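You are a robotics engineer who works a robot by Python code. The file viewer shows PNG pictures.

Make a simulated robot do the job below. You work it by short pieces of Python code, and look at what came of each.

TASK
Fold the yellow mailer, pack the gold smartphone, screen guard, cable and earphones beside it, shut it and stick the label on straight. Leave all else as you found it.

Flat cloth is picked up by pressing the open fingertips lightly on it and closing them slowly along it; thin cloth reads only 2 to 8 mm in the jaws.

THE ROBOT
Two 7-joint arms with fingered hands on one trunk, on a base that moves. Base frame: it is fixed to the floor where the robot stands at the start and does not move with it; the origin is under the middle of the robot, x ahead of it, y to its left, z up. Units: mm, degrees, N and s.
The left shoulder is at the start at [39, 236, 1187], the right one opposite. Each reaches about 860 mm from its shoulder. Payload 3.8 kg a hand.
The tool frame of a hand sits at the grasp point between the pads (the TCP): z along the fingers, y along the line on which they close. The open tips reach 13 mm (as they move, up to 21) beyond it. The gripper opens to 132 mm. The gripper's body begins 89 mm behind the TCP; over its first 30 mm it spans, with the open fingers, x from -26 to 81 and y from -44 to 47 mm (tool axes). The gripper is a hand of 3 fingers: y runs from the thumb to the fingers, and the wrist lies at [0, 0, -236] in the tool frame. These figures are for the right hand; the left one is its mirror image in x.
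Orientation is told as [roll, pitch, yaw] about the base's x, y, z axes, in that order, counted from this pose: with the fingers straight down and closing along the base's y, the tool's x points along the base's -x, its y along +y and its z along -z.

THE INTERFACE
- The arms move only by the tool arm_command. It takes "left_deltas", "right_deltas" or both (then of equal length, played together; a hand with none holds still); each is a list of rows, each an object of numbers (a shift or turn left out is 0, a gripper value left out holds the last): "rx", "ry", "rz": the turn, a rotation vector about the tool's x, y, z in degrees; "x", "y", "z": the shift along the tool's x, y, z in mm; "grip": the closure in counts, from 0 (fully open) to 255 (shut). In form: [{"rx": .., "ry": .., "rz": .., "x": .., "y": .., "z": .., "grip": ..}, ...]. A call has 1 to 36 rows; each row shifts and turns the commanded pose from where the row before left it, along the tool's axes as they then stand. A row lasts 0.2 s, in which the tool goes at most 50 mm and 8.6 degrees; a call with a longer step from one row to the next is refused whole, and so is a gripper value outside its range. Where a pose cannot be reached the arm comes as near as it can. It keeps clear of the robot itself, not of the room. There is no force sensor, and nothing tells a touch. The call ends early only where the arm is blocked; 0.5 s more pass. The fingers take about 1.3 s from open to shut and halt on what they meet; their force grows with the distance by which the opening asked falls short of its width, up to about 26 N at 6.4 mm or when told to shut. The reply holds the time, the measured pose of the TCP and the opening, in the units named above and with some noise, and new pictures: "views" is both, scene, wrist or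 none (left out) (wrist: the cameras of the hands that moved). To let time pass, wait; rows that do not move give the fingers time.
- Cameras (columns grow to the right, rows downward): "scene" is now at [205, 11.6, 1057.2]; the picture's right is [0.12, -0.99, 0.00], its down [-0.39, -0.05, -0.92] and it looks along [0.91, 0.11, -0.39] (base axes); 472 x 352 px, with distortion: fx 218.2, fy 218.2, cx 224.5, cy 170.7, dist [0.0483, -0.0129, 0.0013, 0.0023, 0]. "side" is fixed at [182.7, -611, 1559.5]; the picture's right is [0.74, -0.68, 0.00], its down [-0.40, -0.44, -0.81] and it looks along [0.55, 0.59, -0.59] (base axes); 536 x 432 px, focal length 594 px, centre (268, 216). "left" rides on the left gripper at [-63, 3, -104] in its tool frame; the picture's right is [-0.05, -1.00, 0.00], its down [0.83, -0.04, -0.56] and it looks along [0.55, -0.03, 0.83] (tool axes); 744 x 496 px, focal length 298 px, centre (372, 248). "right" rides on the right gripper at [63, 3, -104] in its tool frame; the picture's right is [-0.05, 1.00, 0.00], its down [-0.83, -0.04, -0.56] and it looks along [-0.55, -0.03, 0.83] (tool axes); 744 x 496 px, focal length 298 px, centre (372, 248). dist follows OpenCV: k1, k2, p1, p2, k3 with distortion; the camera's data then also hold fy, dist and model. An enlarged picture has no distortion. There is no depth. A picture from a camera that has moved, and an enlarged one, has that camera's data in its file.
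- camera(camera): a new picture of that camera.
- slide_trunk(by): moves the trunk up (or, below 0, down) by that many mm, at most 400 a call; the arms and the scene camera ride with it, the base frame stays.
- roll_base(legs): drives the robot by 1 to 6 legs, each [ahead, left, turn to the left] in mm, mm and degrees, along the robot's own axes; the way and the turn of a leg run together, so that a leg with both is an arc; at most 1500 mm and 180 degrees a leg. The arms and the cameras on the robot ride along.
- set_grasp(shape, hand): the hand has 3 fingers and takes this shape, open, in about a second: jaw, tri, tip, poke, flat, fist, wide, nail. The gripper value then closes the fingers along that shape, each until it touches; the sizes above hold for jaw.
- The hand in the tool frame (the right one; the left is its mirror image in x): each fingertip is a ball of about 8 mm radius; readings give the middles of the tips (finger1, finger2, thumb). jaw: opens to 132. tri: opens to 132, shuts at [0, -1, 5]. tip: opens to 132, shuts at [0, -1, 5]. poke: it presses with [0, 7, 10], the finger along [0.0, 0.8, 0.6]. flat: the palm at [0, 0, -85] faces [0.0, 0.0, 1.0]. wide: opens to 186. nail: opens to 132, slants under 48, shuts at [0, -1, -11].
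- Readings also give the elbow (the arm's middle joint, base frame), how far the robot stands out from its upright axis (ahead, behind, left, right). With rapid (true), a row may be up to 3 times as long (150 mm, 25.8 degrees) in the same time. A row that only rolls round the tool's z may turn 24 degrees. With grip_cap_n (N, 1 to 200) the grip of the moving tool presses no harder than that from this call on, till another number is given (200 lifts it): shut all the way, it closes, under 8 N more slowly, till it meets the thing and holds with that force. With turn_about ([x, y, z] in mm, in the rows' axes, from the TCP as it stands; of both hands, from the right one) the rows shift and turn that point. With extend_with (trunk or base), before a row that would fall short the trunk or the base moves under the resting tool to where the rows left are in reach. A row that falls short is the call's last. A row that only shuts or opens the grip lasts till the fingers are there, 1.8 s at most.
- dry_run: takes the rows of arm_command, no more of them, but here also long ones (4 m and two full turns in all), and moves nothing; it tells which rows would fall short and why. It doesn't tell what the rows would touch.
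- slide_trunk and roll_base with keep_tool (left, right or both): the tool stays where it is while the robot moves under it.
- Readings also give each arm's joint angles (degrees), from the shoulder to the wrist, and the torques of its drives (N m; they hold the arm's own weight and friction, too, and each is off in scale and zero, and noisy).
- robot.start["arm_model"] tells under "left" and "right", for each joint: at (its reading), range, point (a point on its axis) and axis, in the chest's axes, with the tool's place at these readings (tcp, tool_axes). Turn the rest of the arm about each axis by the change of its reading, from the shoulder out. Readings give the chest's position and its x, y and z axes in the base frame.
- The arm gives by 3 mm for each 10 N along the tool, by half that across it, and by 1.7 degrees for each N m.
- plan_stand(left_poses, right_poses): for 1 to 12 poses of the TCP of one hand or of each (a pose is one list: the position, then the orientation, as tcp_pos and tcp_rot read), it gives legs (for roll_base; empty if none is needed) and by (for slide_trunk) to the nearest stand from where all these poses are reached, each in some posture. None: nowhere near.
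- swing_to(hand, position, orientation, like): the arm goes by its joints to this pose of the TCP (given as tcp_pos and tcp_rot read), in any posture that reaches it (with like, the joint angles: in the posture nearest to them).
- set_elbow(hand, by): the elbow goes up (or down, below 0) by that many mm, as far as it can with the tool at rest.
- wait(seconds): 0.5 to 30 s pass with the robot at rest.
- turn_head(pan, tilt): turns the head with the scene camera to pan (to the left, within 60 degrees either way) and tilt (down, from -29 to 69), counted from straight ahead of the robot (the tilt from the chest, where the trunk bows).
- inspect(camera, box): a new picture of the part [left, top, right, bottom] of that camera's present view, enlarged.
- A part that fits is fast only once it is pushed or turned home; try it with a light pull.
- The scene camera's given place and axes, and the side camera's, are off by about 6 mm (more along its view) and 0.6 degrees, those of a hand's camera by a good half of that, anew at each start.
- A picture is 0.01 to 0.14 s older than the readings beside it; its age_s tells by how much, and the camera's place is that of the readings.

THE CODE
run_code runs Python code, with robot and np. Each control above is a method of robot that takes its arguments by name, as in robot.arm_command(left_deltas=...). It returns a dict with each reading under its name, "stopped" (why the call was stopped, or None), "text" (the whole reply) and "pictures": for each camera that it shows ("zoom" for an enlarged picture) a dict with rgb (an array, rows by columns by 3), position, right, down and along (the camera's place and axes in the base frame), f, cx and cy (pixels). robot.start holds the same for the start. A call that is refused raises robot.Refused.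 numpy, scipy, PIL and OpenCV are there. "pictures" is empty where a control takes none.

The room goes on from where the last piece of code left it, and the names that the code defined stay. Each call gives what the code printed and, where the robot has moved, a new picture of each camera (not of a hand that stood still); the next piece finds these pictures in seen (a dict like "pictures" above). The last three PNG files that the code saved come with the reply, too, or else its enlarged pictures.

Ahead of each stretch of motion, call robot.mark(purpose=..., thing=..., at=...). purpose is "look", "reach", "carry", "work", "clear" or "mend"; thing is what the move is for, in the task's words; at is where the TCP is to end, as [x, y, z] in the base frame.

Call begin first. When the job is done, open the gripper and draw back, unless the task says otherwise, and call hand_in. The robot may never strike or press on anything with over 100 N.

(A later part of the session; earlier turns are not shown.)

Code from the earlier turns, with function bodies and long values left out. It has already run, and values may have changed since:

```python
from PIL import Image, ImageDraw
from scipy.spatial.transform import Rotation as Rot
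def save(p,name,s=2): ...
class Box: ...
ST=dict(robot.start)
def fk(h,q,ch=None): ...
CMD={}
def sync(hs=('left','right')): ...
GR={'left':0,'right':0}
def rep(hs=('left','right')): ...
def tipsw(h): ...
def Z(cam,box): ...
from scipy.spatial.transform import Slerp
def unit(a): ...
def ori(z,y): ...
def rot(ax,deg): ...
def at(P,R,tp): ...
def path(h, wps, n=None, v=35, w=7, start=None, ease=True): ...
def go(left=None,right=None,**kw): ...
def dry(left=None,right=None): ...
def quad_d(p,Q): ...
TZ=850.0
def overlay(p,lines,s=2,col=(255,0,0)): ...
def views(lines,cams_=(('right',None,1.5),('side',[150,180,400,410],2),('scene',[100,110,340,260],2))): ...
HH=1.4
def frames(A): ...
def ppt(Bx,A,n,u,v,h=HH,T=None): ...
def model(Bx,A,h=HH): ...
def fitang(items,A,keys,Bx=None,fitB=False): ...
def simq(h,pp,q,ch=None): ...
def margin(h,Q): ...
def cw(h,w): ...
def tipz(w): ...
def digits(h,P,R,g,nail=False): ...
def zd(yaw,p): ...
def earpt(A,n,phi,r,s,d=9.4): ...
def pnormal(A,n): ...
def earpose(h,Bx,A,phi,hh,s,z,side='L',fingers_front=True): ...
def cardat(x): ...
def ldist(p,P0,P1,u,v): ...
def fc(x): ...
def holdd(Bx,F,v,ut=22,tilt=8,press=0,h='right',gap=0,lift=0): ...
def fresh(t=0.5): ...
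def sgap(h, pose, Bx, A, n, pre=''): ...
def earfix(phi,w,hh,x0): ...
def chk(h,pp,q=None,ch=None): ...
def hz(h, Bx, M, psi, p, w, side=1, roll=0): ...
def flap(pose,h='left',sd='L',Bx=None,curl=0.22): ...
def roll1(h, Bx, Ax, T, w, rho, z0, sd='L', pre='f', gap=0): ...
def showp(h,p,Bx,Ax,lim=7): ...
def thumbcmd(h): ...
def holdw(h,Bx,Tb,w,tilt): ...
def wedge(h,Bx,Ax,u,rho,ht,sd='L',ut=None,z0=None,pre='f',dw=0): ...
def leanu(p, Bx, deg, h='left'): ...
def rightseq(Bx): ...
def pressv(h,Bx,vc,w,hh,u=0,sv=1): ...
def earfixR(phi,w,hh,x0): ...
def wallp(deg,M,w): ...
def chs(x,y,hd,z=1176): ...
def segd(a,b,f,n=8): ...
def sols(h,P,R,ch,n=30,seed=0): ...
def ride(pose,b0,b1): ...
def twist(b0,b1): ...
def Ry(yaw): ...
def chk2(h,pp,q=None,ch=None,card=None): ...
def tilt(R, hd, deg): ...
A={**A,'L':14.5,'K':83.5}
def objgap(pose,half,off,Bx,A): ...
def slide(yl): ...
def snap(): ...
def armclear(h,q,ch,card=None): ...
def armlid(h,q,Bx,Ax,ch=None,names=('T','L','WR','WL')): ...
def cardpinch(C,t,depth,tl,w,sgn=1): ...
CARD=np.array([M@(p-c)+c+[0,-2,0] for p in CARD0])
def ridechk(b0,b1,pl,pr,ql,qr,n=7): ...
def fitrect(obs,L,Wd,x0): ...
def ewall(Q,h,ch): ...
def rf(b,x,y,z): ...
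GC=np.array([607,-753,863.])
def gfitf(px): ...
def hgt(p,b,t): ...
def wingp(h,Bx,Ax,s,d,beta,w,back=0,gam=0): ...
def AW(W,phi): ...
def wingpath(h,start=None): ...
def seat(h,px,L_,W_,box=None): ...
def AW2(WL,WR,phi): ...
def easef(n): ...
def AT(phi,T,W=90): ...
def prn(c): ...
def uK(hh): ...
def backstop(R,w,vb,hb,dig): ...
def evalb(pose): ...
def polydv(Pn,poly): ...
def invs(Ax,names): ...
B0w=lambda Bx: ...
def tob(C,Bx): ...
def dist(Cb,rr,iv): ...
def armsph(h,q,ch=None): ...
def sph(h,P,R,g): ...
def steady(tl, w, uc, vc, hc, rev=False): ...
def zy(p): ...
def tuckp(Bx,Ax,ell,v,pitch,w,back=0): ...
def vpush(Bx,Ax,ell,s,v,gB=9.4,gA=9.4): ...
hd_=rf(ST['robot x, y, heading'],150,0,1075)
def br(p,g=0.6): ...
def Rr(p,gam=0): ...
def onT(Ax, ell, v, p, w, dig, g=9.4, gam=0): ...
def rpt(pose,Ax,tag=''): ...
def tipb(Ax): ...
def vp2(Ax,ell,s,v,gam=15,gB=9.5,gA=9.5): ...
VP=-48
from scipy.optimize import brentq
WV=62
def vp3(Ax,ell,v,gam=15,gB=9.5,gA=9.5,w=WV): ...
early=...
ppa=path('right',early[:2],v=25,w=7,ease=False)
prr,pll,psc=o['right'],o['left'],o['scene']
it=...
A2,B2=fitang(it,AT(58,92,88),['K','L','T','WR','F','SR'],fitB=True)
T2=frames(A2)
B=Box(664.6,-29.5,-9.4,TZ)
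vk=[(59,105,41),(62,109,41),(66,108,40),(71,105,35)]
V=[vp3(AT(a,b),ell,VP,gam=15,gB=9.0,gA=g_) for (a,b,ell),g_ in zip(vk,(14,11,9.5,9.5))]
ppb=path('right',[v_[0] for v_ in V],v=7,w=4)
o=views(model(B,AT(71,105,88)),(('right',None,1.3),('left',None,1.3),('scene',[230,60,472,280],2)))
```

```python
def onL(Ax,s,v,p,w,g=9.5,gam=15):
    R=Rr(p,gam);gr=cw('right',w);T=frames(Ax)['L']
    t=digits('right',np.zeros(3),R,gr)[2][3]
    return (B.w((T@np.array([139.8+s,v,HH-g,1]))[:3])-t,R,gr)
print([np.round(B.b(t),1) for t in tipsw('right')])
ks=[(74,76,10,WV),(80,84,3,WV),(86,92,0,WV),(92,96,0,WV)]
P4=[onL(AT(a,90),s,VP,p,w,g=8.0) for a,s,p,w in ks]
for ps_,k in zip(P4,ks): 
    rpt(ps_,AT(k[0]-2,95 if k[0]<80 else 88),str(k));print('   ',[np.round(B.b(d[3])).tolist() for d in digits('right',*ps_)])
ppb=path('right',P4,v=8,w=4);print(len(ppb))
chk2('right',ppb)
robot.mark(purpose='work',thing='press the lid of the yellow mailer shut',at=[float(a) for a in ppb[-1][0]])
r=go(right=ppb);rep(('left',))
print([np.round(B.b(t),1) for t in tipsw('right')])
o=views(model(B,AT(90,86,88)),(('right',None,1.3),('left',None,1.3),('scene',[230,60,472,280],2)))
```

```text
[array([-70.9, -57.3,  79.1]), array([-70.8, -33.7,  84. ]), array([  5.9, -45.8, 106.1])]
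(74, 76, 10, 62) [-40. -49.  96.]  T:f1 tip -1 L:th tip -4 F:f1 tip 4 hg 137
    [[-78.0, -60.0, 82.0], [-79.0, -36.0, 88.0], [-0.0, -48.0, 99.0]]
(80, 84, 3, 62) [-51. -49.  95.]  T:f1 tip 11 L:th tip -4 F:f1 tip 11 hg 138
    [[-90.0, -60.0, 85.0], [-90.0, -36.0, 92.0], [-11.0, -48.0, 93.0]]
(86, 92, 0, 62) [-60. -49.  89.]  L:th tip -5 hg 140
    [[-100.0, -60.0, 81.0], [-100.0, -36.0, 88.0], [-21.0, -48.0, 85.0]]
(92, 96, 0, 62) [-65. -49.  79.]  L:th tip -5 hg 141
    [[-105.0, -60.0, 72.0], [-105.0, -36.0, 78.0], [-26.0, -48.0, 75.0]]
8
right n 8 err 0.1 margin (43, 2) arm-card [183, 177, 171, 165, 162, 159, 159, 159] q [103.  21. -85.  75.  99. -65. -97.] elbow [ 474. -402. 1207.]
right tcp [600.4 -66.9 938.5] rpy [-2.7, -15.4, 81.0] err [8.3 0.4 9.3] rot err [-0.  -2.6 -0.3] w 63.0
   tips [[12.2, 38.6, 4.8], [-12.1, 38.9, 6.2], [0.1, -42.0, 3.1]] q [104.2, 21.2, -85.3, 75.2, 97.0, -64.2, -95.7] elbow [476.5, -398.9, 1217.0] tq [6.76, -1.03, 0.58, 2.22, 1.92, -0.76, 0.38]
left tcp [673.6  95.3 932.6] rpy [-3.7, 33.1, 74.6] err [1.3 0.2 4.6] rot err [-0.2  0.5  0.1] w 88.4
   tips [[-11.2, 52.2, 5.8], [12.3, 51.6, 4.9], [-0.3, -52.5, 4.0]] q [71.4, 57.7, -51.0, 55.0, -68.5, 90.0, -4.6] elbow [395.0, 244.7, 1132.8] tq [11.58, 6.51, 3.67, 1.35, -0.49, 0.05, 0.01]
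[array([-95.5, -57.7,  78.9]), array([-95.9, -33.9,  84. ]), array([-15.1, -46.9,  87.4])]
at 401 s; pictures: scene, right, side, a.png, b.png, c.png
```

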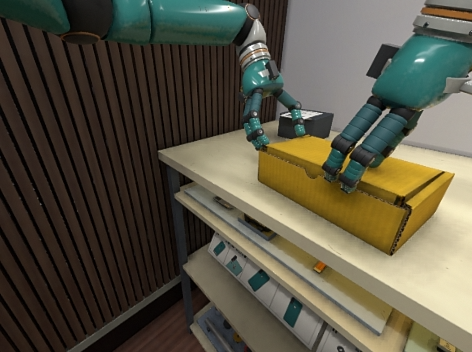

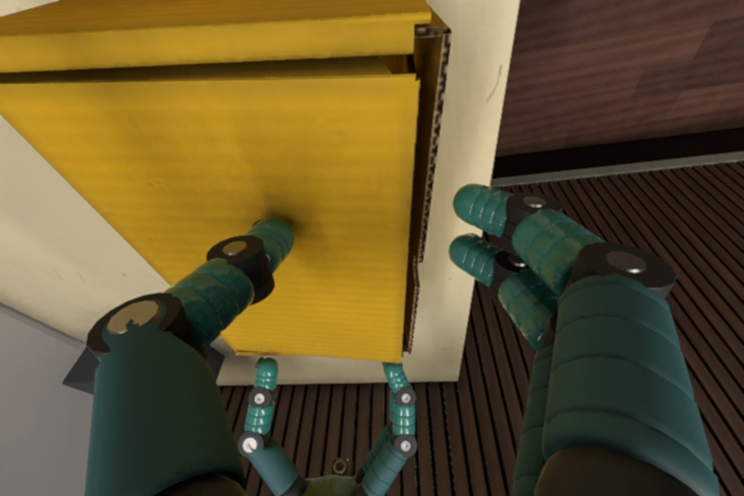

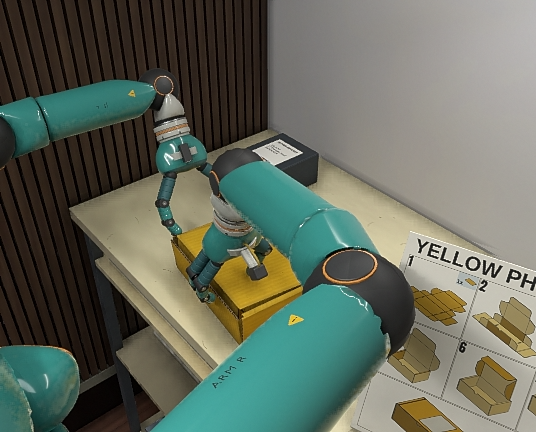

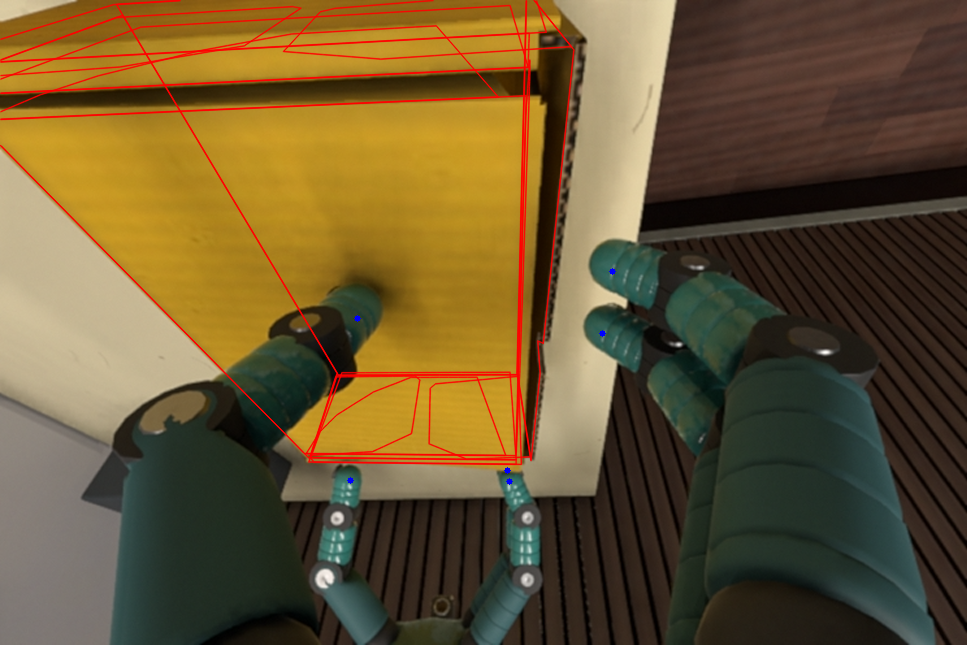

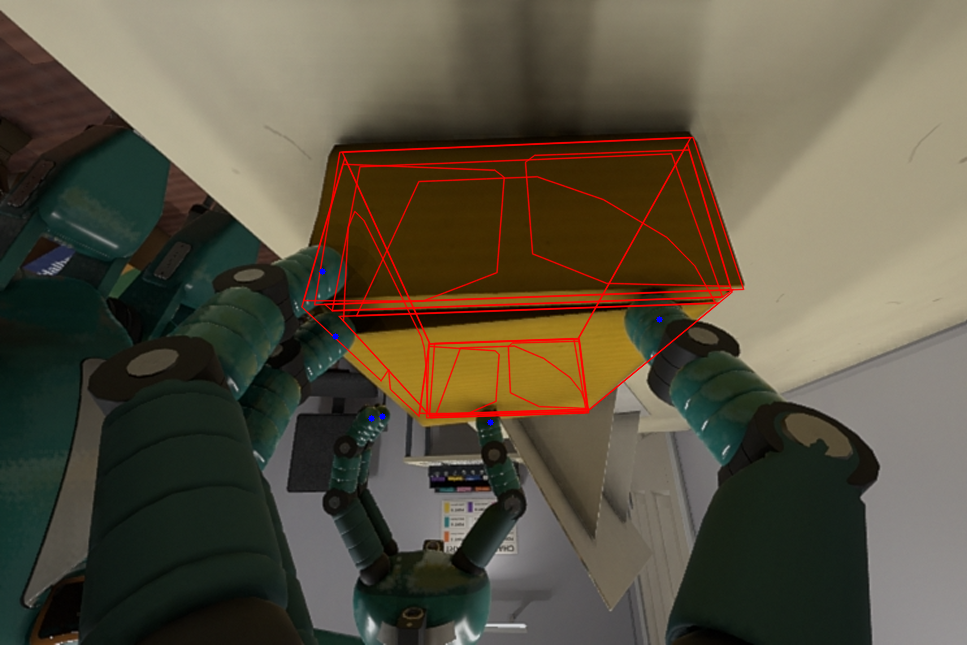

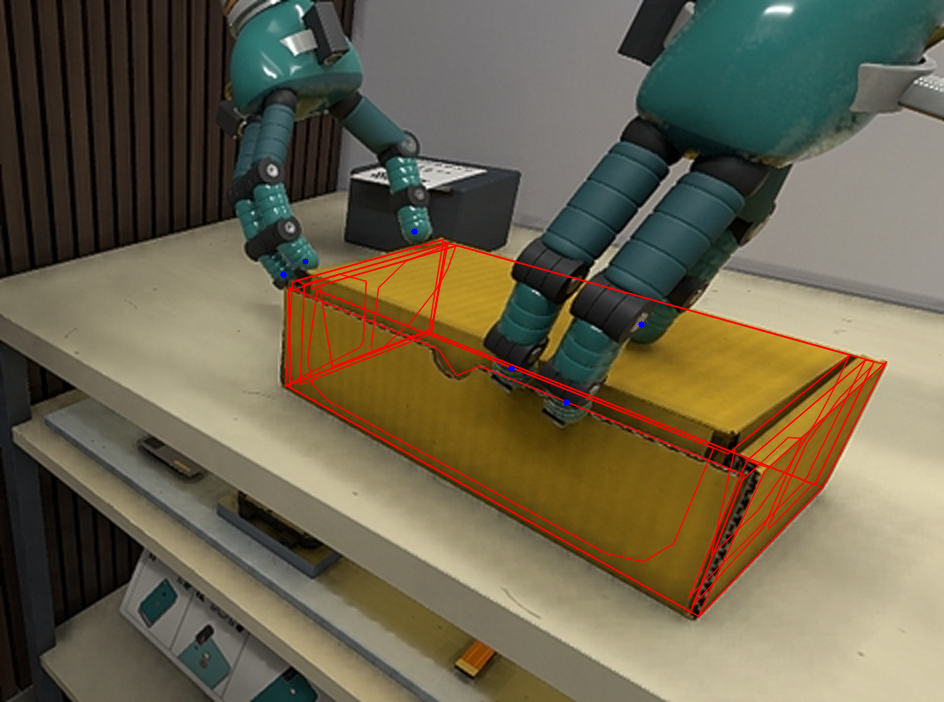

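```python
q=np.array(ST['right_joint angles']);p_,R_,pts,ax=fk('right',q);tp=tipsw('right')[2]
J=np.cross(ax,(tp-pts)/1000)
dt=np.array(ST['right_joint torques'])-np.array([15.65,5.56,5.51,-2.58,-0.87,0.09,0.15])
F=np.linalg.lstsq(J,-dt,rcond=None)[0];print('force on thumb (box axes)',np.round(B.R.T@F,1),np.round(J@F+dt,1))
a=Z('scene',[385,175,445,225]);b=Z('right',[340,0,500,130]);c=Z('scene',[255,135,330,190])
save(br(a,0.5),'a.png',2);save(br(b,0.45),'b.png',1.3);save(br(c,0.5),'c.png',2)
```

```text
force on thumb (box axes) [ 9.   0.4 15.3] [-0.   0.3 -0.1  0.3  0.2  0.5  0. ]
at 401 s; pictures: a.png, b.png, c.png
```

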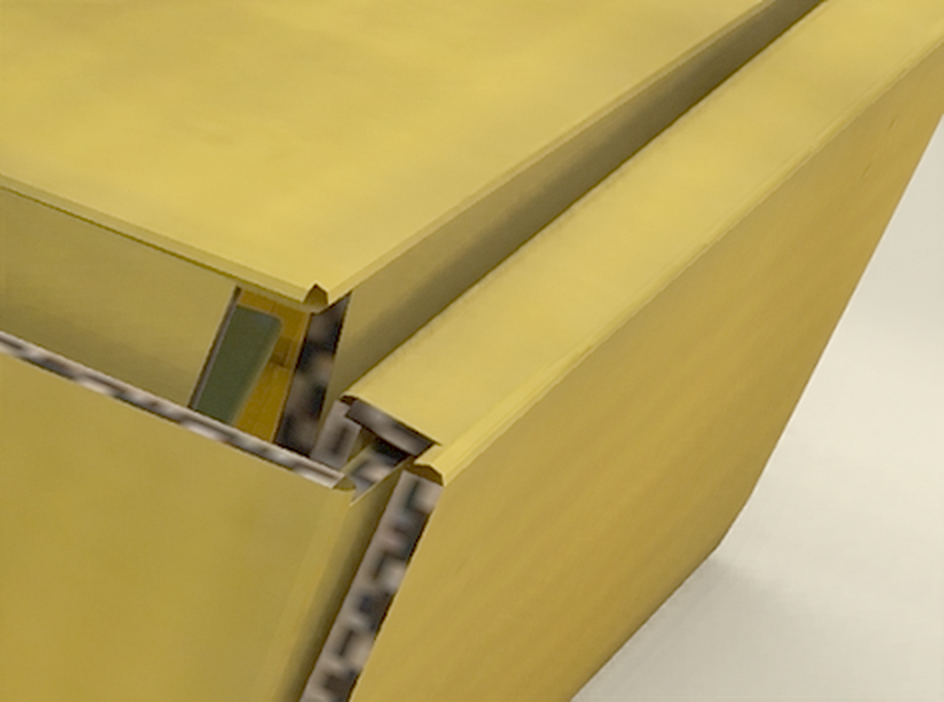

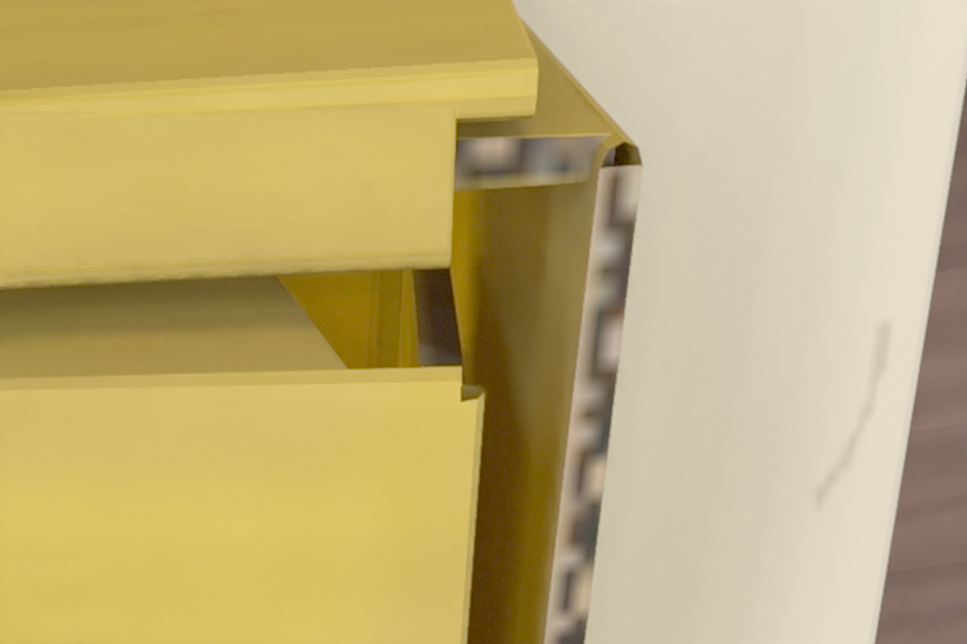

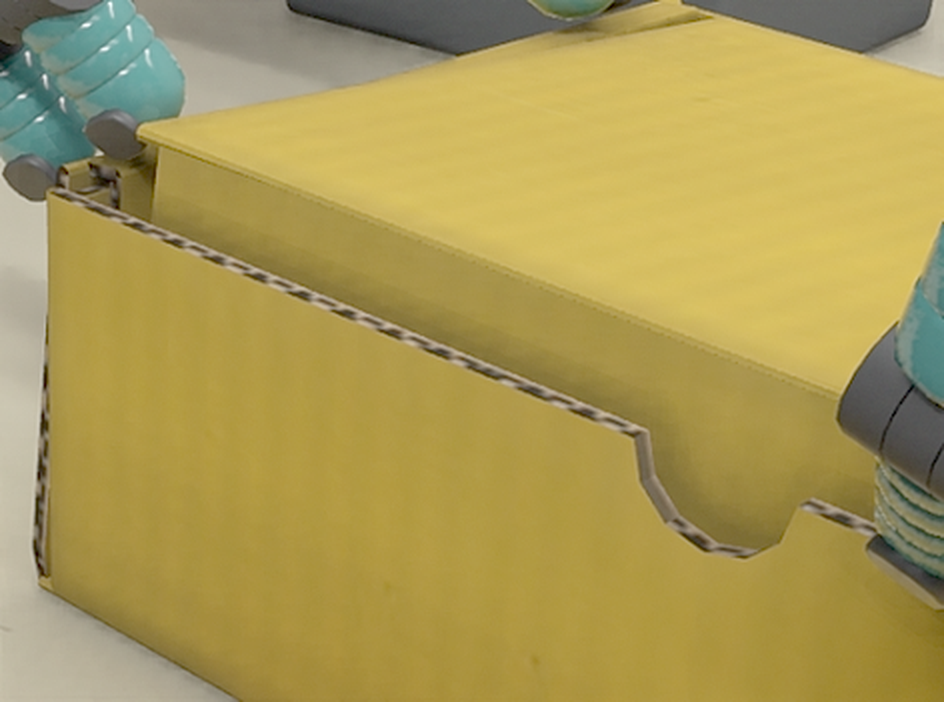

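```python
def ray(p,u,v):
    d=np.array(p['along'])+np.array(p['right'])*(u-p['cx'])/p['f']+np.array(p['down'])*(v-p['cy'])/p['f'];return np.array(p['position']),d
def onv(p,u,v,vv):
    o_,d=ray(p,u,v);ob=B.b(o_);db=B.R.T@d;return ob+db*(vv-ob[1])/db[1]
for nm,p,pts_,vv in (('tuck R edge',a,[(232,290),(187,404)],-100),('front wall R',a,[(335,495),(256,700)],-113),('side wall front edge',a,[(443,487),(353,700)],-118),('lid corner',a,[(318,284),(828,0)],-104.5),('wing front edge',a,[(349,296),(315,455)],-106),('tuck L edge',c,[(158,148),(152,222)],100),('front wall L',c,[(50,195),(50,575)],113)):
    X=[onv(p,u/2,v/2,vv) for u,v in pts_];d=X[1]-X[0]
    print(nm,np.round(X,1).tolist(),'lean',round(np.degrees(np.arctan2(d[0],-d[2])),1))
print(GC,gfitf if not callable(gfitf) else '')
```

```text
tuck R edge [[-77.4, -100.0, 80.9], [-77.5, -100.0, 70.2]] lean -0.8
front wall R [[-88.1, -113.0, 73.4], [-85.9, -113.0, 52.7]] lean 6.2
side wall front edge [[-84.3, -118.0, 75.4], [-83.1, -118.0, 54.8]] lean 3.2
lid corner [[-75.1, -104.5, 83.0], [74.7, -104.5, 63.3]] lean 82.5
wing front edge [[-72.2, -106.0, 81.6], [-62.7, -106.0, 62.5]] lean 26.5
tuck L edge [[-74.1, 100.0, 80.2], [-74.0, 100.0, 68.9]] lean 0.4
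front wall L [[-82.0, 113.0, 70.8], [-76.3, 113.0, 5.9]] lean 5.0
[ 607. -753.  863.]
at 401 s; pictures: none, as the robot has not moved
```

```python
l0=CMD['left']
pl=path('left',[(l0[0]+B.R@np.array([0,9,4.]),l0[1],GR['left']),(l0[0]+B.R@np.array([12,32,18.]),l0[1],GR['left'])],n=3)
r0=CMD['right']
pr=path('right',[(r0[0]+B.R@np.array([6,0,2.]),r0[1],GR['right'])],n=2)
robot.mark(purpose='clear',thing='left wall of the yellow mailer',at=[float(a) for a in pl[-1][0]])
r=go(left=pl,right=pr)
print([np.round(B.b(t),1) for t in tipsw('right')])
def Fest(h,base,tp):
    q=np.array(ST[h+'_joint angles']);p_,R_,pts,ax=fk(h,q);J=np.cross(ax,(tp-pts)/1000);dt=np.array(ST[h+'_joint torques'])-np.array(base)
    return np.round(B.R.T@np.linalg.lstsq(J,-dt,rcond=None)[0],1)
print(Fest('right',[15.65,5.56,5.51,-2.58,-0.87,0.09,0.15],tipsw('right')[2]))
o=views(model(B,AT(90,86,88)),(('right',None,1.3),('left',None,1.3),('scene',[230,60,472,280],2)))
```

```text
left tcp [688.9 126.1 948.6] rpy [-4.3, 32.6, 74.2] err [-0.4  1.4  2.6] rot err [ 0.1 -0.1  0. ] w 88.4
   tips [[-11.2, 52.2, 5.8], [11.8, 53.0, 5.1], [-0.3, -52.5, 4.0]] q [76.0, 55.5, -51.6, 43.0, -69.5, 94.7, -11.7] elbow [409.7, 229.0, 1146.7] tq [16.17, 8.83, 5.88, 1.59, 0.42, 0.07, 0.2]
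right tcp [599.4 -65.8 933.1] rpy [-0.9, -15.0, 80.7] err [1.4 2.5 1.9] rot err [-0.1 -0.9 -0.1] w 59.0
   tips [[12.2, 38.6, 4.8], [-12.1, 38.9, 6.2], [0.1, -35.9, 4.1]] q [103.5, 20.5, -84.9, 73.2, 98.5, -65.1, -97.8] elbow [473.5, -399.2, 1210.0] tq [14.23, 4.32, 5.24, -1.98, -0.23, 0.07, 0.11]
[array([-96.9, -56.9,  74.7]), array([-97.2, -33.1,  79.7]), array([-22.4, -45.6,  79.7])]
[ 1.4 -0.7  2.4]
at 402 s; pictures: scene, right, left, side, a.png, b.png, c.png
```

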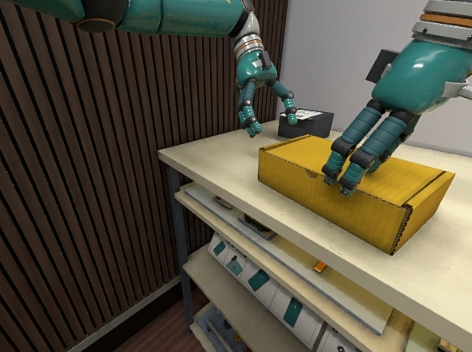

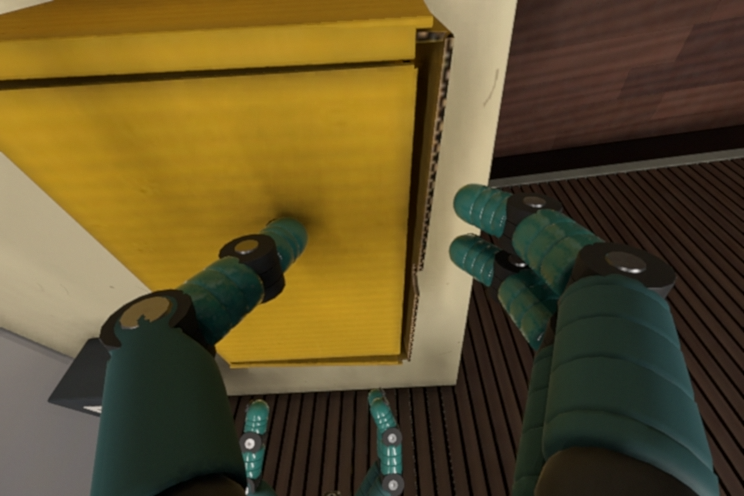

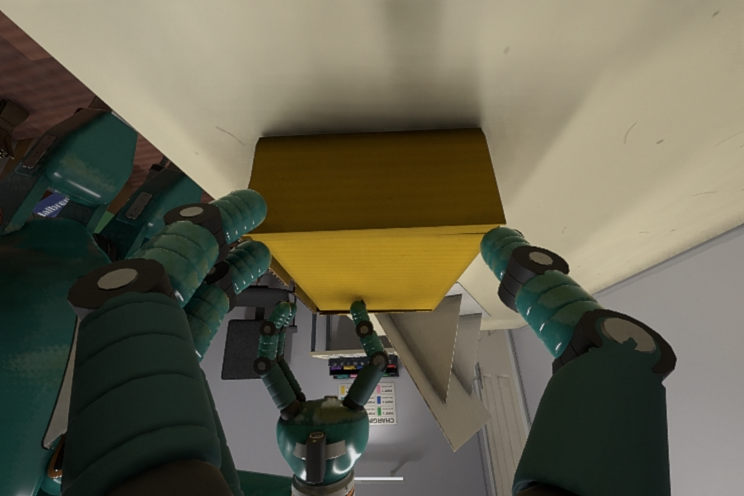

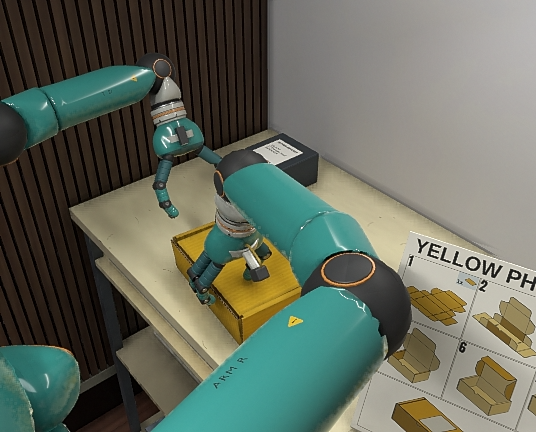

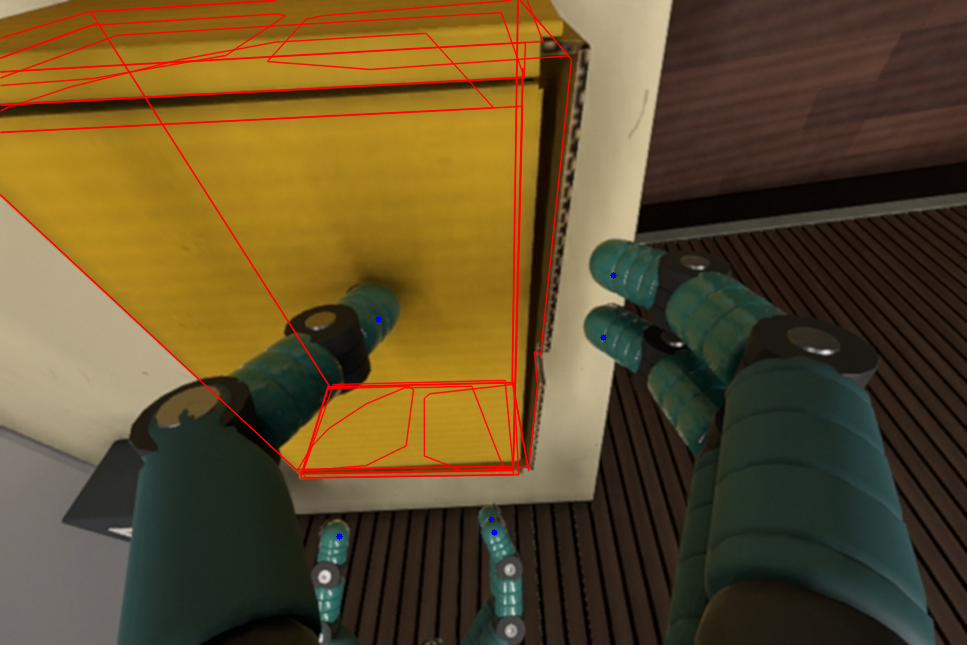

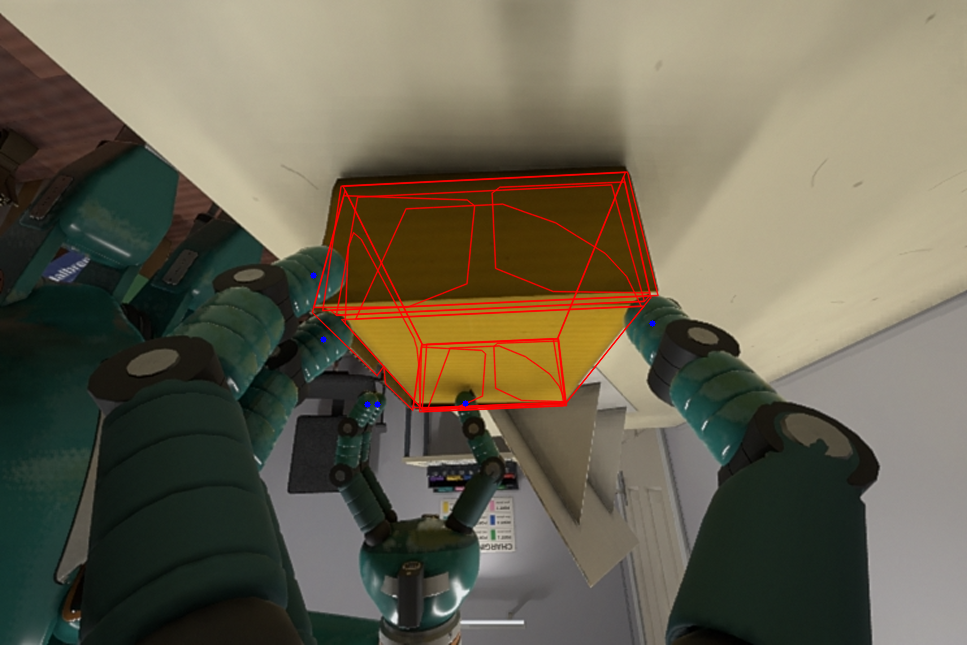

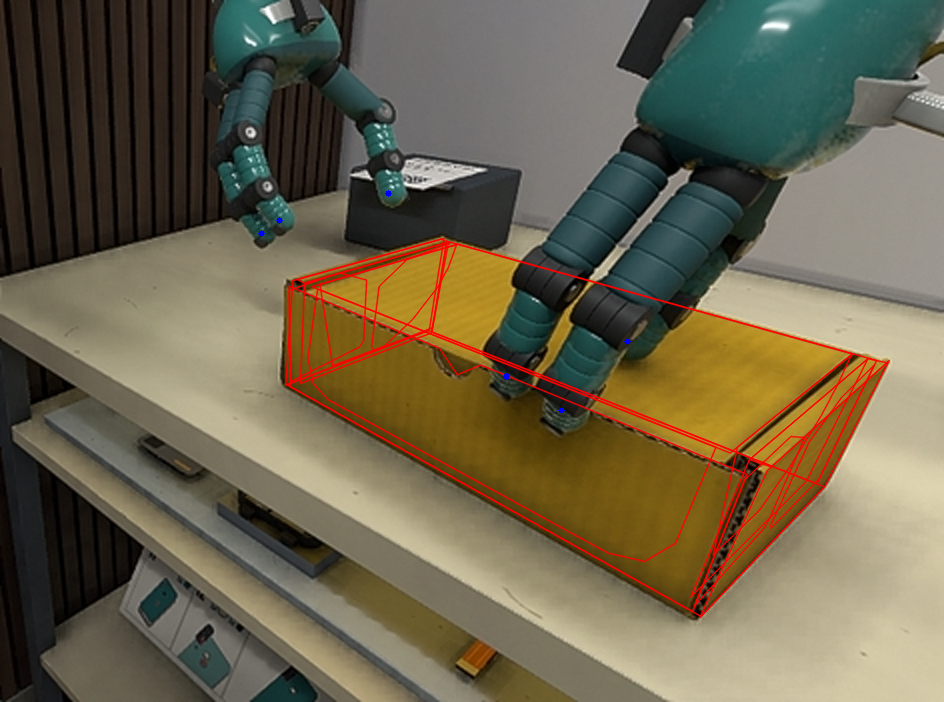

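```python
sync()
LABc=np.array([(865.5,220.8,929.3),(861.3,145.3,929.1),(972.9,138.6,930.8),(977.7,214.1,930.6)])
lf=(LABc[0]+LABc[1])/2;ld=unit((LABc[2]+LABc[3])/2-lf);lhd=np.degrees(np.arctan2(ld[1],ld[0]));print(lf,lhd)
def Rh(hd,p):
    z,y=zy(p);Rz=rot([0,0,1],hd);return Rz@ori(z,y)
def lp(M,hd,p,w,back=0):
    R=Rh(hd,p);return (*at(np.array(M)-R[:,2]*back,R,[0,0,tipz(w)]),cw('left',w))
Ac=AT(91,87,88);IVc=invs(Ac,('L','F','SL','S1L','K','SR'))
def prd(C,rr): return (np.linalg.norm(np.maximum(0,np.maximum(np.array([893,120,850.])-C,C-np.array([1002,243,930.]))),axis=1)-rr).min()
def lrep(pp,q0,verbose=True):
    Q,E,em=simq('left',pp,q0);out=[]
    for p_,q in zip(pp,Q):
        C,rr,nm=sph('left',*p_);Cb=tob(C,B);D=dist(Cb,rr,IVc).min(0);Ca,ra=armsph('left',q)
        out.append((round(D.min()),round((C[:,2]-rr).min()-TZ),round(prd(C,rr)),round(dist(tob(Ca,B),ra,IVc).min()),ewall([q],'left',None),round(np.linalg.norm(Ca-hd_,axis=1).min())))
        if verbose: print(np.round(p_[0]),'box,table,printer,arm-box,wall,head',out[-1],nm[D.argmin()])
    print('err',round(em,1),'margin',margin('left',Q),'min',np.min(out,0),'q',np.round(Q[-1]));return Q[-1]
for dh in (0,-15,-25):
  for p in (75,85):
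    Mg=lf+ld*13
    pre=lp(Mg,lhd+dh,p,34,back=45);gp=lp(Mg,lhd+dh,p,30)
    Rm=Slerp([0,1],Rot.from_matrix([CMD['left'][1],pre[1]]))
    pp=path('left',[(np.array([745,170,975.]),Rm(0.5).as_matrix(),cw('left',55)),pre,gp])
    print(dh,p);q1=lrep(pp,np.array(ST['left_joint angles']),False)
    pl_=lp(B.w([-42,-20,97]),B.yaw+dh,p-12,0)
    pc=path('left',[lp(Mg+[-25,-5,25],lhd+dh,p,0),lp(B.w([20,90,130]),-8+dh,p-3,0),lp(B.w([-42,-20,115]),B.yaw+dh,p-6,0),pl_],start=(gp[0],gp[1],255))
    lrep(pc,q1,False)
```

```text
[863.4  183.05 929.2 ] -3.426487649862797
0 75
err 0.0 margin (3, 5) min [ 38  32  14  85  47 447] q [  49.   48.  -31.   65. -158.   15.   38.]
err 46.1 margin (3, 2) min [  6  59  26  81 100 224] q [  13.    2.    0.  132. -161.   70.   -6.]
0 85
err 0.1 margin (3, 5) min [ 37  22  10  66  42 420] q [  43.   37.  -15.   60. -158.    5.   20.]
err 21.1 margin (3, 2) min [ -2  50  25  55 150 226] q [   7.  -20.    8.  131. -161.   57.  -34.]
-15 75
err 0.1 margin (24, 6) min [ 38  32  11 128  47 440] q [ 50.  45. -22.  51. -72.  23. -59.]
err 0.1 margin (3, 5) min [  7  59  23  98  61 291] q [  24.   45.  -22.  131. -158.   58.   31.]
-15 85
err 0.1 margin (24, 6) min [ 38  22   7 117  43 411] q [ 48.  35.  -2.  45. -63.  28. -86.]
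err 0.1 margin (12, 4) min [ -1  50  22  77  36 295] q [ 57.  73. -76. 131. -21. -48. -81.]
-25 75
err 0.1 margin (24, 6) min [ 39  32   8 156  45 423] q [ 58.  42. -16.  32. -59.  42. -83.]
err 0.0 margin (16, 4) min [  4  59  21 106  37 329] q [  26.   56.  -24.  127. -143.   45.   25.]
-25 85
err 0.1 margin (12, 4) min [ 38  22   5 137  42 403] q [  62.   37.   -3.   15.  -52.   50. -106.]
err 0.1 margin (16, 4) min [ -6  50  20  86  32 334] q [ 57.  78. -76. 127. -28. -31. -75.]
at 402 s; pictures: none, as the robot has not moved
```

```python
lw=np.array([-ld[1],ld[0],0])
def plc(u,v,hh,dh,tl,w=0):
    R=B.R@rot([0,1,0],tl)@rot([0,0,1],dh)@ori(*zy(90));return (*at(B.w([u,v,hh]),R,[0,0,tipz(w)]),cw('left',w))
for dh in (-20,-28,-36):
  for p in (72,80):
    Mg=lf+ld*13+lw*10
    pre=lp(Mg,lhd+dh,p,30,back=45);gp=lp(Mg,lhd+dh,p,26)
    Rm=Slerp([0,1],Rot.from_matrix([CMD['left'][1],pre[1]]))
    pp=path('left',[(np.array([745,175,975.]),Rm(0.5).as_matrix(),cw('left',55)),pre,gp])
    print('dh,p',dh,p);q1=lrep(pp,np.array(ST['left_joint angles']),False)
    for tl in (14,20):
        hh=72+100*np.sin(np.radians(tl))
        pc=path('left',[lp(Mg+[-15,0,45],lhd+dh,p,0),plc(20,90,140,dh,tl),plc(-40,-10,hh+20,dh,tl),plc(-41,-10,hh,dh,tl)],start=(gp[0],gp[1],255))
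        lrep(pc,q1,False);Q,E,em=simq('left',pc,q1);print('   q5',np.round(Q[:,4]).tolist(),'q6',np.round(Q[:,5]).tolist())
```

```text
dh,p -20 72
err 0.1 margin (24, 6) min [ 39  36   9 154  45 436] q [ 55.  45. -21.  41. -66.  33. -69.]
err 0.1 margin (10, 5) min [ -7  55  17 103  41 326] q [  13.   43.  -16.  125. -154.   32.   22.]
   q5 [-68.0, -70.0, -70.0, -70.0, -73.0, -78.0, -106.0, -121.0, -129.0, -138.0, -146.0, -151.0, -153.0, -154.0] q6 [31.0, 30.0, 29.0, 25.0, 20.0, 13.0, 7.0, 15.0, 20.0, 27.0, 32.0, 35.0, 35.0, 32.0]
err 0.1 margin (9, 5) min [  4  68  17 115  39 325] q [  20.   53.  -22.  128. -155.   38.   37.]
   q5 [-68.0, -70.0, -70.0, -71.0, -75.0, -81.0, -104.0, -121.0, -129.0, -138.0, -145.0, -150.0, -153.0, -155.0] q6 [31.0, 30.0, 29.0, 26.0, 21.0, 15.0, 9.0, 16.0, 21.0, 28.0, 35.0, 39.0, 40.0, 38.0]
dh,p -20 80
err 0.1 margin (24, 6) min [ 38  28   7 145  42 422] q [ 53.  40. -10.  37. -59.  36. -85.]
err 0.0 margin (14, 4) min [ -7  55  16 102  35 326] q [ 64.  77. -88. 127. -39. -41. -57.]
   q5 [-61.0, -63.0, -64.0, -65.0, -68.0, -72.0, -74.0, -58.0, -49.0, -42.0, -37.0, -35.0, -36.0, -39.0] q6 [32.0, 30.0, 28.0, 25.0, 20.0, 12.0, -5.0, -14.0, -19.0, -26.0, -33.0, -38.0, -40.0, -41.0]
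err 0.1 margin (12, 4) min [  4  61  16 113  39 325] q [  84.   79. -107.  129.  -32.  -41.  -52.]
   q5 [-61.0, -63.0, -64.0, -66.0, -69.0, -75.0, -73.0, -54.0, -44.0, -36.0, -31.0, -28.0, -28.0, -32.0] q6 [32.0, 30.0, 28.0, 25.0, 20.0, 12.0, -6.0, -13.0, -17.0, -25.0, -32.0, -38.0, -40.0, -41.0]
dh,p -28 72
err 2.1 margin (10, 4) min [ 39  36   7 166  31 413] q [ 68.  41. -18.  13. -58.  51. -91.]
err 0.0 margin (19, 4) min [-10  54  16 101  30 357] q [ 55.  79. -77. 122. -52. -26. -47.]
   q5 [-60.0, -61.0, -61.0, -61.0, -61.0, -62.0, -64.0, -66.0, -70.0, -65.0, -53.0, -48.0, -48.0, -52.0] q6 [47.0, 44.0, 43.0, 40.0, 35.0, 29.0, 23.0, 16.0, 8.0, -10.0, -19.0, -24.0, -26.0, -26.0]
err 0.0 margin (17, 4) min [  2  68  15 112  33 355] q [ 76.  82. -97. 125. -45. -27. -42.]
   q5 [-60.0, -61.0, -61.0, -62.0, -62.0, -64.0, -67.0, -70.0, -77.0, -63.0, -48.0, -42.0, -41.0, -45.0] q6 [47.0, 44.0, 43.0, 40.0, 36.0, 30.0, 24.0, 17.0, 10.0, -10.0, -18.0, -24.0, -26.0, -27.0]
dh,p -28 80
err 10.8 margin (18, 4) min [ 38  28   5 155  27 415] q [ 61.  40. -11.  21. -53.  50. -96.]
err 0.1 margin (19, 4) min [-10  54  15 101  30 357] q [ 54.  79. -76. 122. -51. -26. -48.]
   q5 [-54.0, -55.0, -56.0, -56.0, -57.0, -59.0, -61.0, -64.0, -67.0, -64.0, -52.0, -47.0, -47.0, -51.0] q6 [50.0, 45.0, 43.0, 40.0, 35.0, 29.0, 22.0, 15.0, 7.0, -9.0, -18.0, -23.0, -25.0, -26.0]
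err 0.1 margin (17, 4) min [  2  61  15 112  32 355] q [ 75.  82. -97. 125. -45. -27. -42.]
   q5 [-54.0, -55.0, -56.0, -57.0, -59.0, -61.0, -64.0, -68.0, -74.0, -62.0, -48.0, -42.0, -41.0, -45.0] q6 [50.0, 45.0, 43.0, 40.0, 35.0, 29.0, 23.0, 16.0, 9.0, -10.0, -18.0, -24.0, -26.0, -27.0]
dh,p -36 72
err 31.4 margin (3, 4) min [ 39  36   6 174   3 410] q [ 71.  41. -21.   5. -54.  62. -97.]
err 216.8 margin (3, 4) min [ -8  53  14  47  20 366] q [  63.   28.   -8.    5.  -54.   98. -108.]
   q5 [-55.0, -56.0, -55.0, -55.0, -55.0, -55.0, -56.0, -56.0, -56.0, -57.0, -56.0, -56.0, -55.0, -54.0] q6 [63.0, 64.0, 66.0, 71.0, 76.0, 81.0, 86.0, 91.0, 94.0, 97.0, 99.0, 99.0, 100.0, 98.0]
err 224.0 margin (3, 4) min [ -2  67  14  55  21 372] q [ 68.  30.  -9.   5. -61.  99. -97.]
   q5 [-55.0, -56.0, -56.0, -56.0, -56.0, -57.0, -59.0, -60.0, -61.0, -62.0, -63.0, -63.0, -62.0, -61.0] q6 [63.0, 64.0, 66.0, 70.0, 76.0, 81.0, 86.0, 91.0, 94.0, 97.0, 99.0, 100.0, 100.0, 99.0]
dh,p -36 80
err 38.4 margin (10, 4) min [ 39  28   3 170  -2 419] q [ 63.  42. -15.  16. -49.  60. -99.]
err 27.5 margin (8, 4) min [ -8  53  14  88  22 383] q [ 31.  71. -43. 116. -69.  -1. -38.]
   q5 [-50.0, -50.0, -51.0, -51.0, -51.0, -51.0, -52.0, -54.0, -55.0, -58.0, -63.0, -65.0, -65.0, -69.0] q6 [60.0, 61.0, 65.0, 55.0, 49.0, 43.0, 37.0, 31.0, 26.0, 18.0, 8.0, -1.0, -4.0, -1.0]
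err 27.5 margin (9, 4) min [ -2  61  13  99  22 381] q [ 55.  81. -71. 118. -71. -10. -22.]
   q5 [-50.0, -50.0, -51.0, -52.0, -52.0, -53.0, -54.0, -56.0, -58.0, -62.0, -69.0, -71.0, -66.0, -71.0] q6 [60.0, 61.0, 65.0, 55.0, 49.0, 43.0, 37.0, 32.0, 27.0, 19.0, 8.0, -6.0, -10.0, -10.0]
at 402 s; pictures: none, as the robot has not moved
```

```python
DH=-20;PP=72
Mg=lf+ld*13+lw*6+[0,0,1.0]
hdv=np.array([np.cos(np.radians(lhd+DH)),np.sin(np.radians(lhd+DH)),0])
pre=lp(Mg-hdv*42+[0,0,3],lhd+DH,PP,32);gp=lp(Mg,lhd+DH,PP,28)
Rm=Slerp([0,1],Rot.from_matrix([CMD['left'][1],pre[1]]))
pl=path('left',[(np.array([745,172,970.]),Rm(0.5).as_matrix(),cw('left',58)),pre],w=7.5)
q1=lrep(pl+[gp],np.array(ST['left_joint angles']))
Q,E,em=simq('left',pl,np.array(ST['left_joint angles']));print(np.round(Q[:,3:6]).tolist(),np.round(E[-1]))
def rp(u,v,hh,p,w,gam=15):
    R=Rr(p,gam);return (*at(B.w([u,v,hh]),R,[0,0,tipz(w)]),cw('right',w))
r0=CMD['right']
pr=path('right',[(r0[0]+[0,0,28],r0[1],GR['right']),rp(25,-72,145,8,12)],v=25)
chk2('right',pr)
C,rr,nm=sph('right',*pr[-1]);print('hand-card',round(min(quad_d(c_,CARD)-r_ for c_,r_ in zip(C,rr))))
for tlm in (30,36):
    pc=path('left',[lp(Mg+[-10,0,48],lhd+DH,PP-6,0),plc(35,110,160,DH,tlm),plc(-35,5,150,DH,tlm-4),plc(-41,-14,122,DH,21),plc(-41,-14,106,DH,20)],start=(gp[0],gp[1],255))
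    lrep(pc,q1,False);Q,E,em=simq('left',pc,q1);print('   q5',np.round(Q[:,4]).tolist(),'q6',np.round(Q[:,5]).tolist())
dry(left=pl+[gp]+pc,right=pr)
```

```text
[694. 132. 954.] box,table,printer,arm-box,wall,head (39, 79, 141, 198, 96, 469) f2 tip
[701. 140. 960.] box,table,printer,arm-box,wall,head (45, 81, 141, 205, 84, 480) f2 tip
[710. 148. 964.] box,table,printer,arm-box,wall,head (53, 82, 139, 210, 74, 490) f2 tip
[720. 156. 967.] box,table,printer,arm-box,wall,head (61, 83, 135, 213, 65, 498) f2 tip
[732. 164. 969.] box,table,printer,arm-box,wall,head (69, 83, 130, 212, 57, 505) f2 tip
[745. 172. 970.] box,table,printer,arm-box,wall,head (78, 82, 123, 209, 52, 509) f2 tip
[759. 180. 968.] box,table,printer,arm-box,wall,head (86, 80, 114, 202, 49, 511) f2 tip
[775. 187. 964.] box,table,printer,arm-box,wall,head (95, 76, 103, 194, 48, 509) f2 tip
[791. 193. 958.] box,table,printer,arm-box,wall,head (103, 71, 89, 184, 51, 504) f2 tip
[807. 198. 950.] box,table,printer,arm-box,wall,head (112, 61, 75, 174, 57, 495) f2 tip
[822. 203. 942.] box,table,printer,arm-box,wall,head (123, 49, 60, 166, 66, 482) f2 dist
[834. 207. 935.] box,table,printer,arm-box,wall,head (126, 39, 47, 161, 70, 468) body
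[873. 190. 932.] box,table,printer,arm-box,wall,head (115, 37, 10, 151, 85, 437) body
err 0.1 margin (24, 6) min [ 39  37  10 151  48 437] q [ 55.  46. -22.  43. -66.  32. -67.]
[[49.0, -69.0, 90.0], [54.0, -70.0, 85.0], [59.0, -70.0, 80.0], [63.0, -71.0, 73.0], [67.0, -71.0, 66.0], [70.0, -72.0, 58.0], [71.0, -73.0, 51.0], [71.0, -73.0, 43.0], [69.0, -73.0, 37.0], [66.0, -72.0, 32.0], [62.0, -69.0, 30.0], [57.0, -67.0, 29.0]] [ 332.  263. 1034.]
right n 6 err 0.0 margin (44, 2) arm-card [166, 174, 178, 174, 165, 153] q [ 108.   24.  -83.   65.   99.  -69. -109.] elbow [ 472. -411. 1241.]
hand-card 103
err 0.1 margin (3, 5) min [  4  70  17 122  31 322] q [  23.   58.  -28.  128. -161.   36.   48.]
   q5 [-71.0, -75.0, -75.0, -77.0, -81.0, -87.0, -96.0, -105.0, -121.0, -133.0, -141.0, -148.0, -159.0, -161.0] q6 [32.0, 32.0, 33.0, 31.0, 29.0, 26.0, 24.0, 23.0, 25.0, 30.0, 35.0, 38.0, 38.0, 36.0]
err 0.1 margin (3, 5) min [  4  70  16 122  33 321] q [  23.   58.  -27.  128. -161.   36.   47.]
   q5 [-70.0, -74.0, -76.0, -78.0, -81.0, -86.0, -91.0, -96.0, -107.0, -121.0, -131.0, -138.0, -151.0, -161.0, -161.0] q6 [32.0, 32.0, 33.0, 33.0, 32.0, 31.0, 30.0, 31.0, 30.0, 32.0, 36.0, 39.0, 39.0, 37.0, 36.0]
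every row is in reach
left fingertips at the last pose, as now bent (base frame): [[613.0, -26.0, 903.0], [600.0, -46.0, 906.0], [641.0, -41.0, 1004.0]]
right fingertips at the last pose, as now bent (base frame): [[641.0, -111.0, 982.0], [643.0, -87.0, 987.0], [716.0, -112.0, 996.0]]
at 402 s; pictures: scene, side
```

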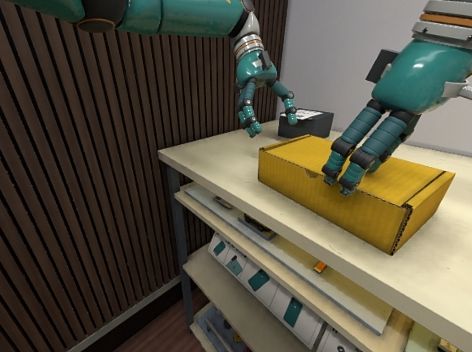

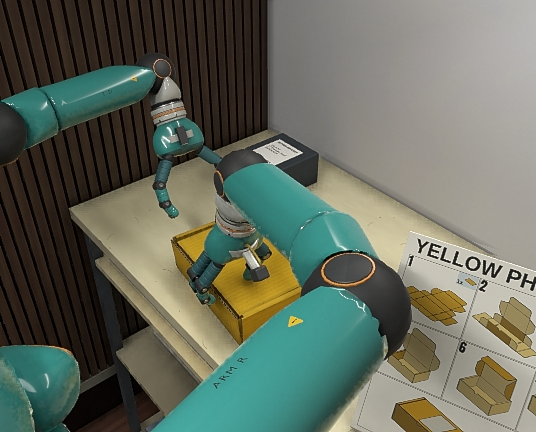

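```python
DH=-23
hdv=np.array([np.cos(np.radians(lhd+DH)),np.sin(np.radians(lhd+DH)),0])
pre=lp(Mg-hdv*42+[0,0,3],lhd+DH,PP,32);gp=lp(Mg,lhd+DH,PP,28)
Rm=Slerp([0,1],Rot.from_matrix([CMD['left'][1],pre[1]]))
pl=path('left',[(np.array([745,172,970.]),Rm(0.5).as_matrix(),cw('left',58)),pre],w=7.5)
lrep(pl+[gp],np.array(ST['left_joint angles']),False)
robot.mark(purpose='reach',thing='label on the printer',at=[float(a) for a in gp[0]])
r=go(left=pl,right=pr)
LL=[list(LABc)+[LABc[0]]]
o=views(model(B,Ac)+LL,(('left',None,1.3),('right',None,1.3),('scene',[230,80,472,280],2)))
```

```text
err 0.1 margin (24, 6) min [ 39  37   9 159  48 431] q [ 57.  44. -20.  36. -63.  38. -74.]
left tcp [837.8 208.3 932.1] rpy [-72.0, 0.1, 63.6] err [ 2.5 -0.6 -2.7] rot err [-0.1  0.   0. ] w 33.4
   tips [[-11.6, 23.6, 5.0], [11.7, 24.2, 4.9], [0.2, -24.7, 4.6]] q [48.0, 50.8, -19.7, 50.9, -63.3, 35.3, -67.4] elbow [343.4, 253.8, 1032.8] tq [14.09, 12.69, 6.16, 4.35, 0.42, -0.27, 0.21]
right tcp [ 679.3 -106.9  994.6] rpy [-7.8, -15.0, 82.5] err [ 2.6 -1.2 -4.7] rot err [ 0.2  0.4 -0.1] w 11.4
   tips [[11.8, 13.4, 4.7], [-12.3, 14.0, 4.9], [-0.4, -15.0, 4.0]] q [106.9, 23.8, -82.1, 63.9, 98.9, -69.5, -109.3] elbow [475.5, -412.2, 1233.2] tq [17.12, 4.76, 6.15, -1.53, -0.1, 0.24, 0.16]
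at 406 s; pictures: scene, right, left, side, a.png, b.png, c.png
```

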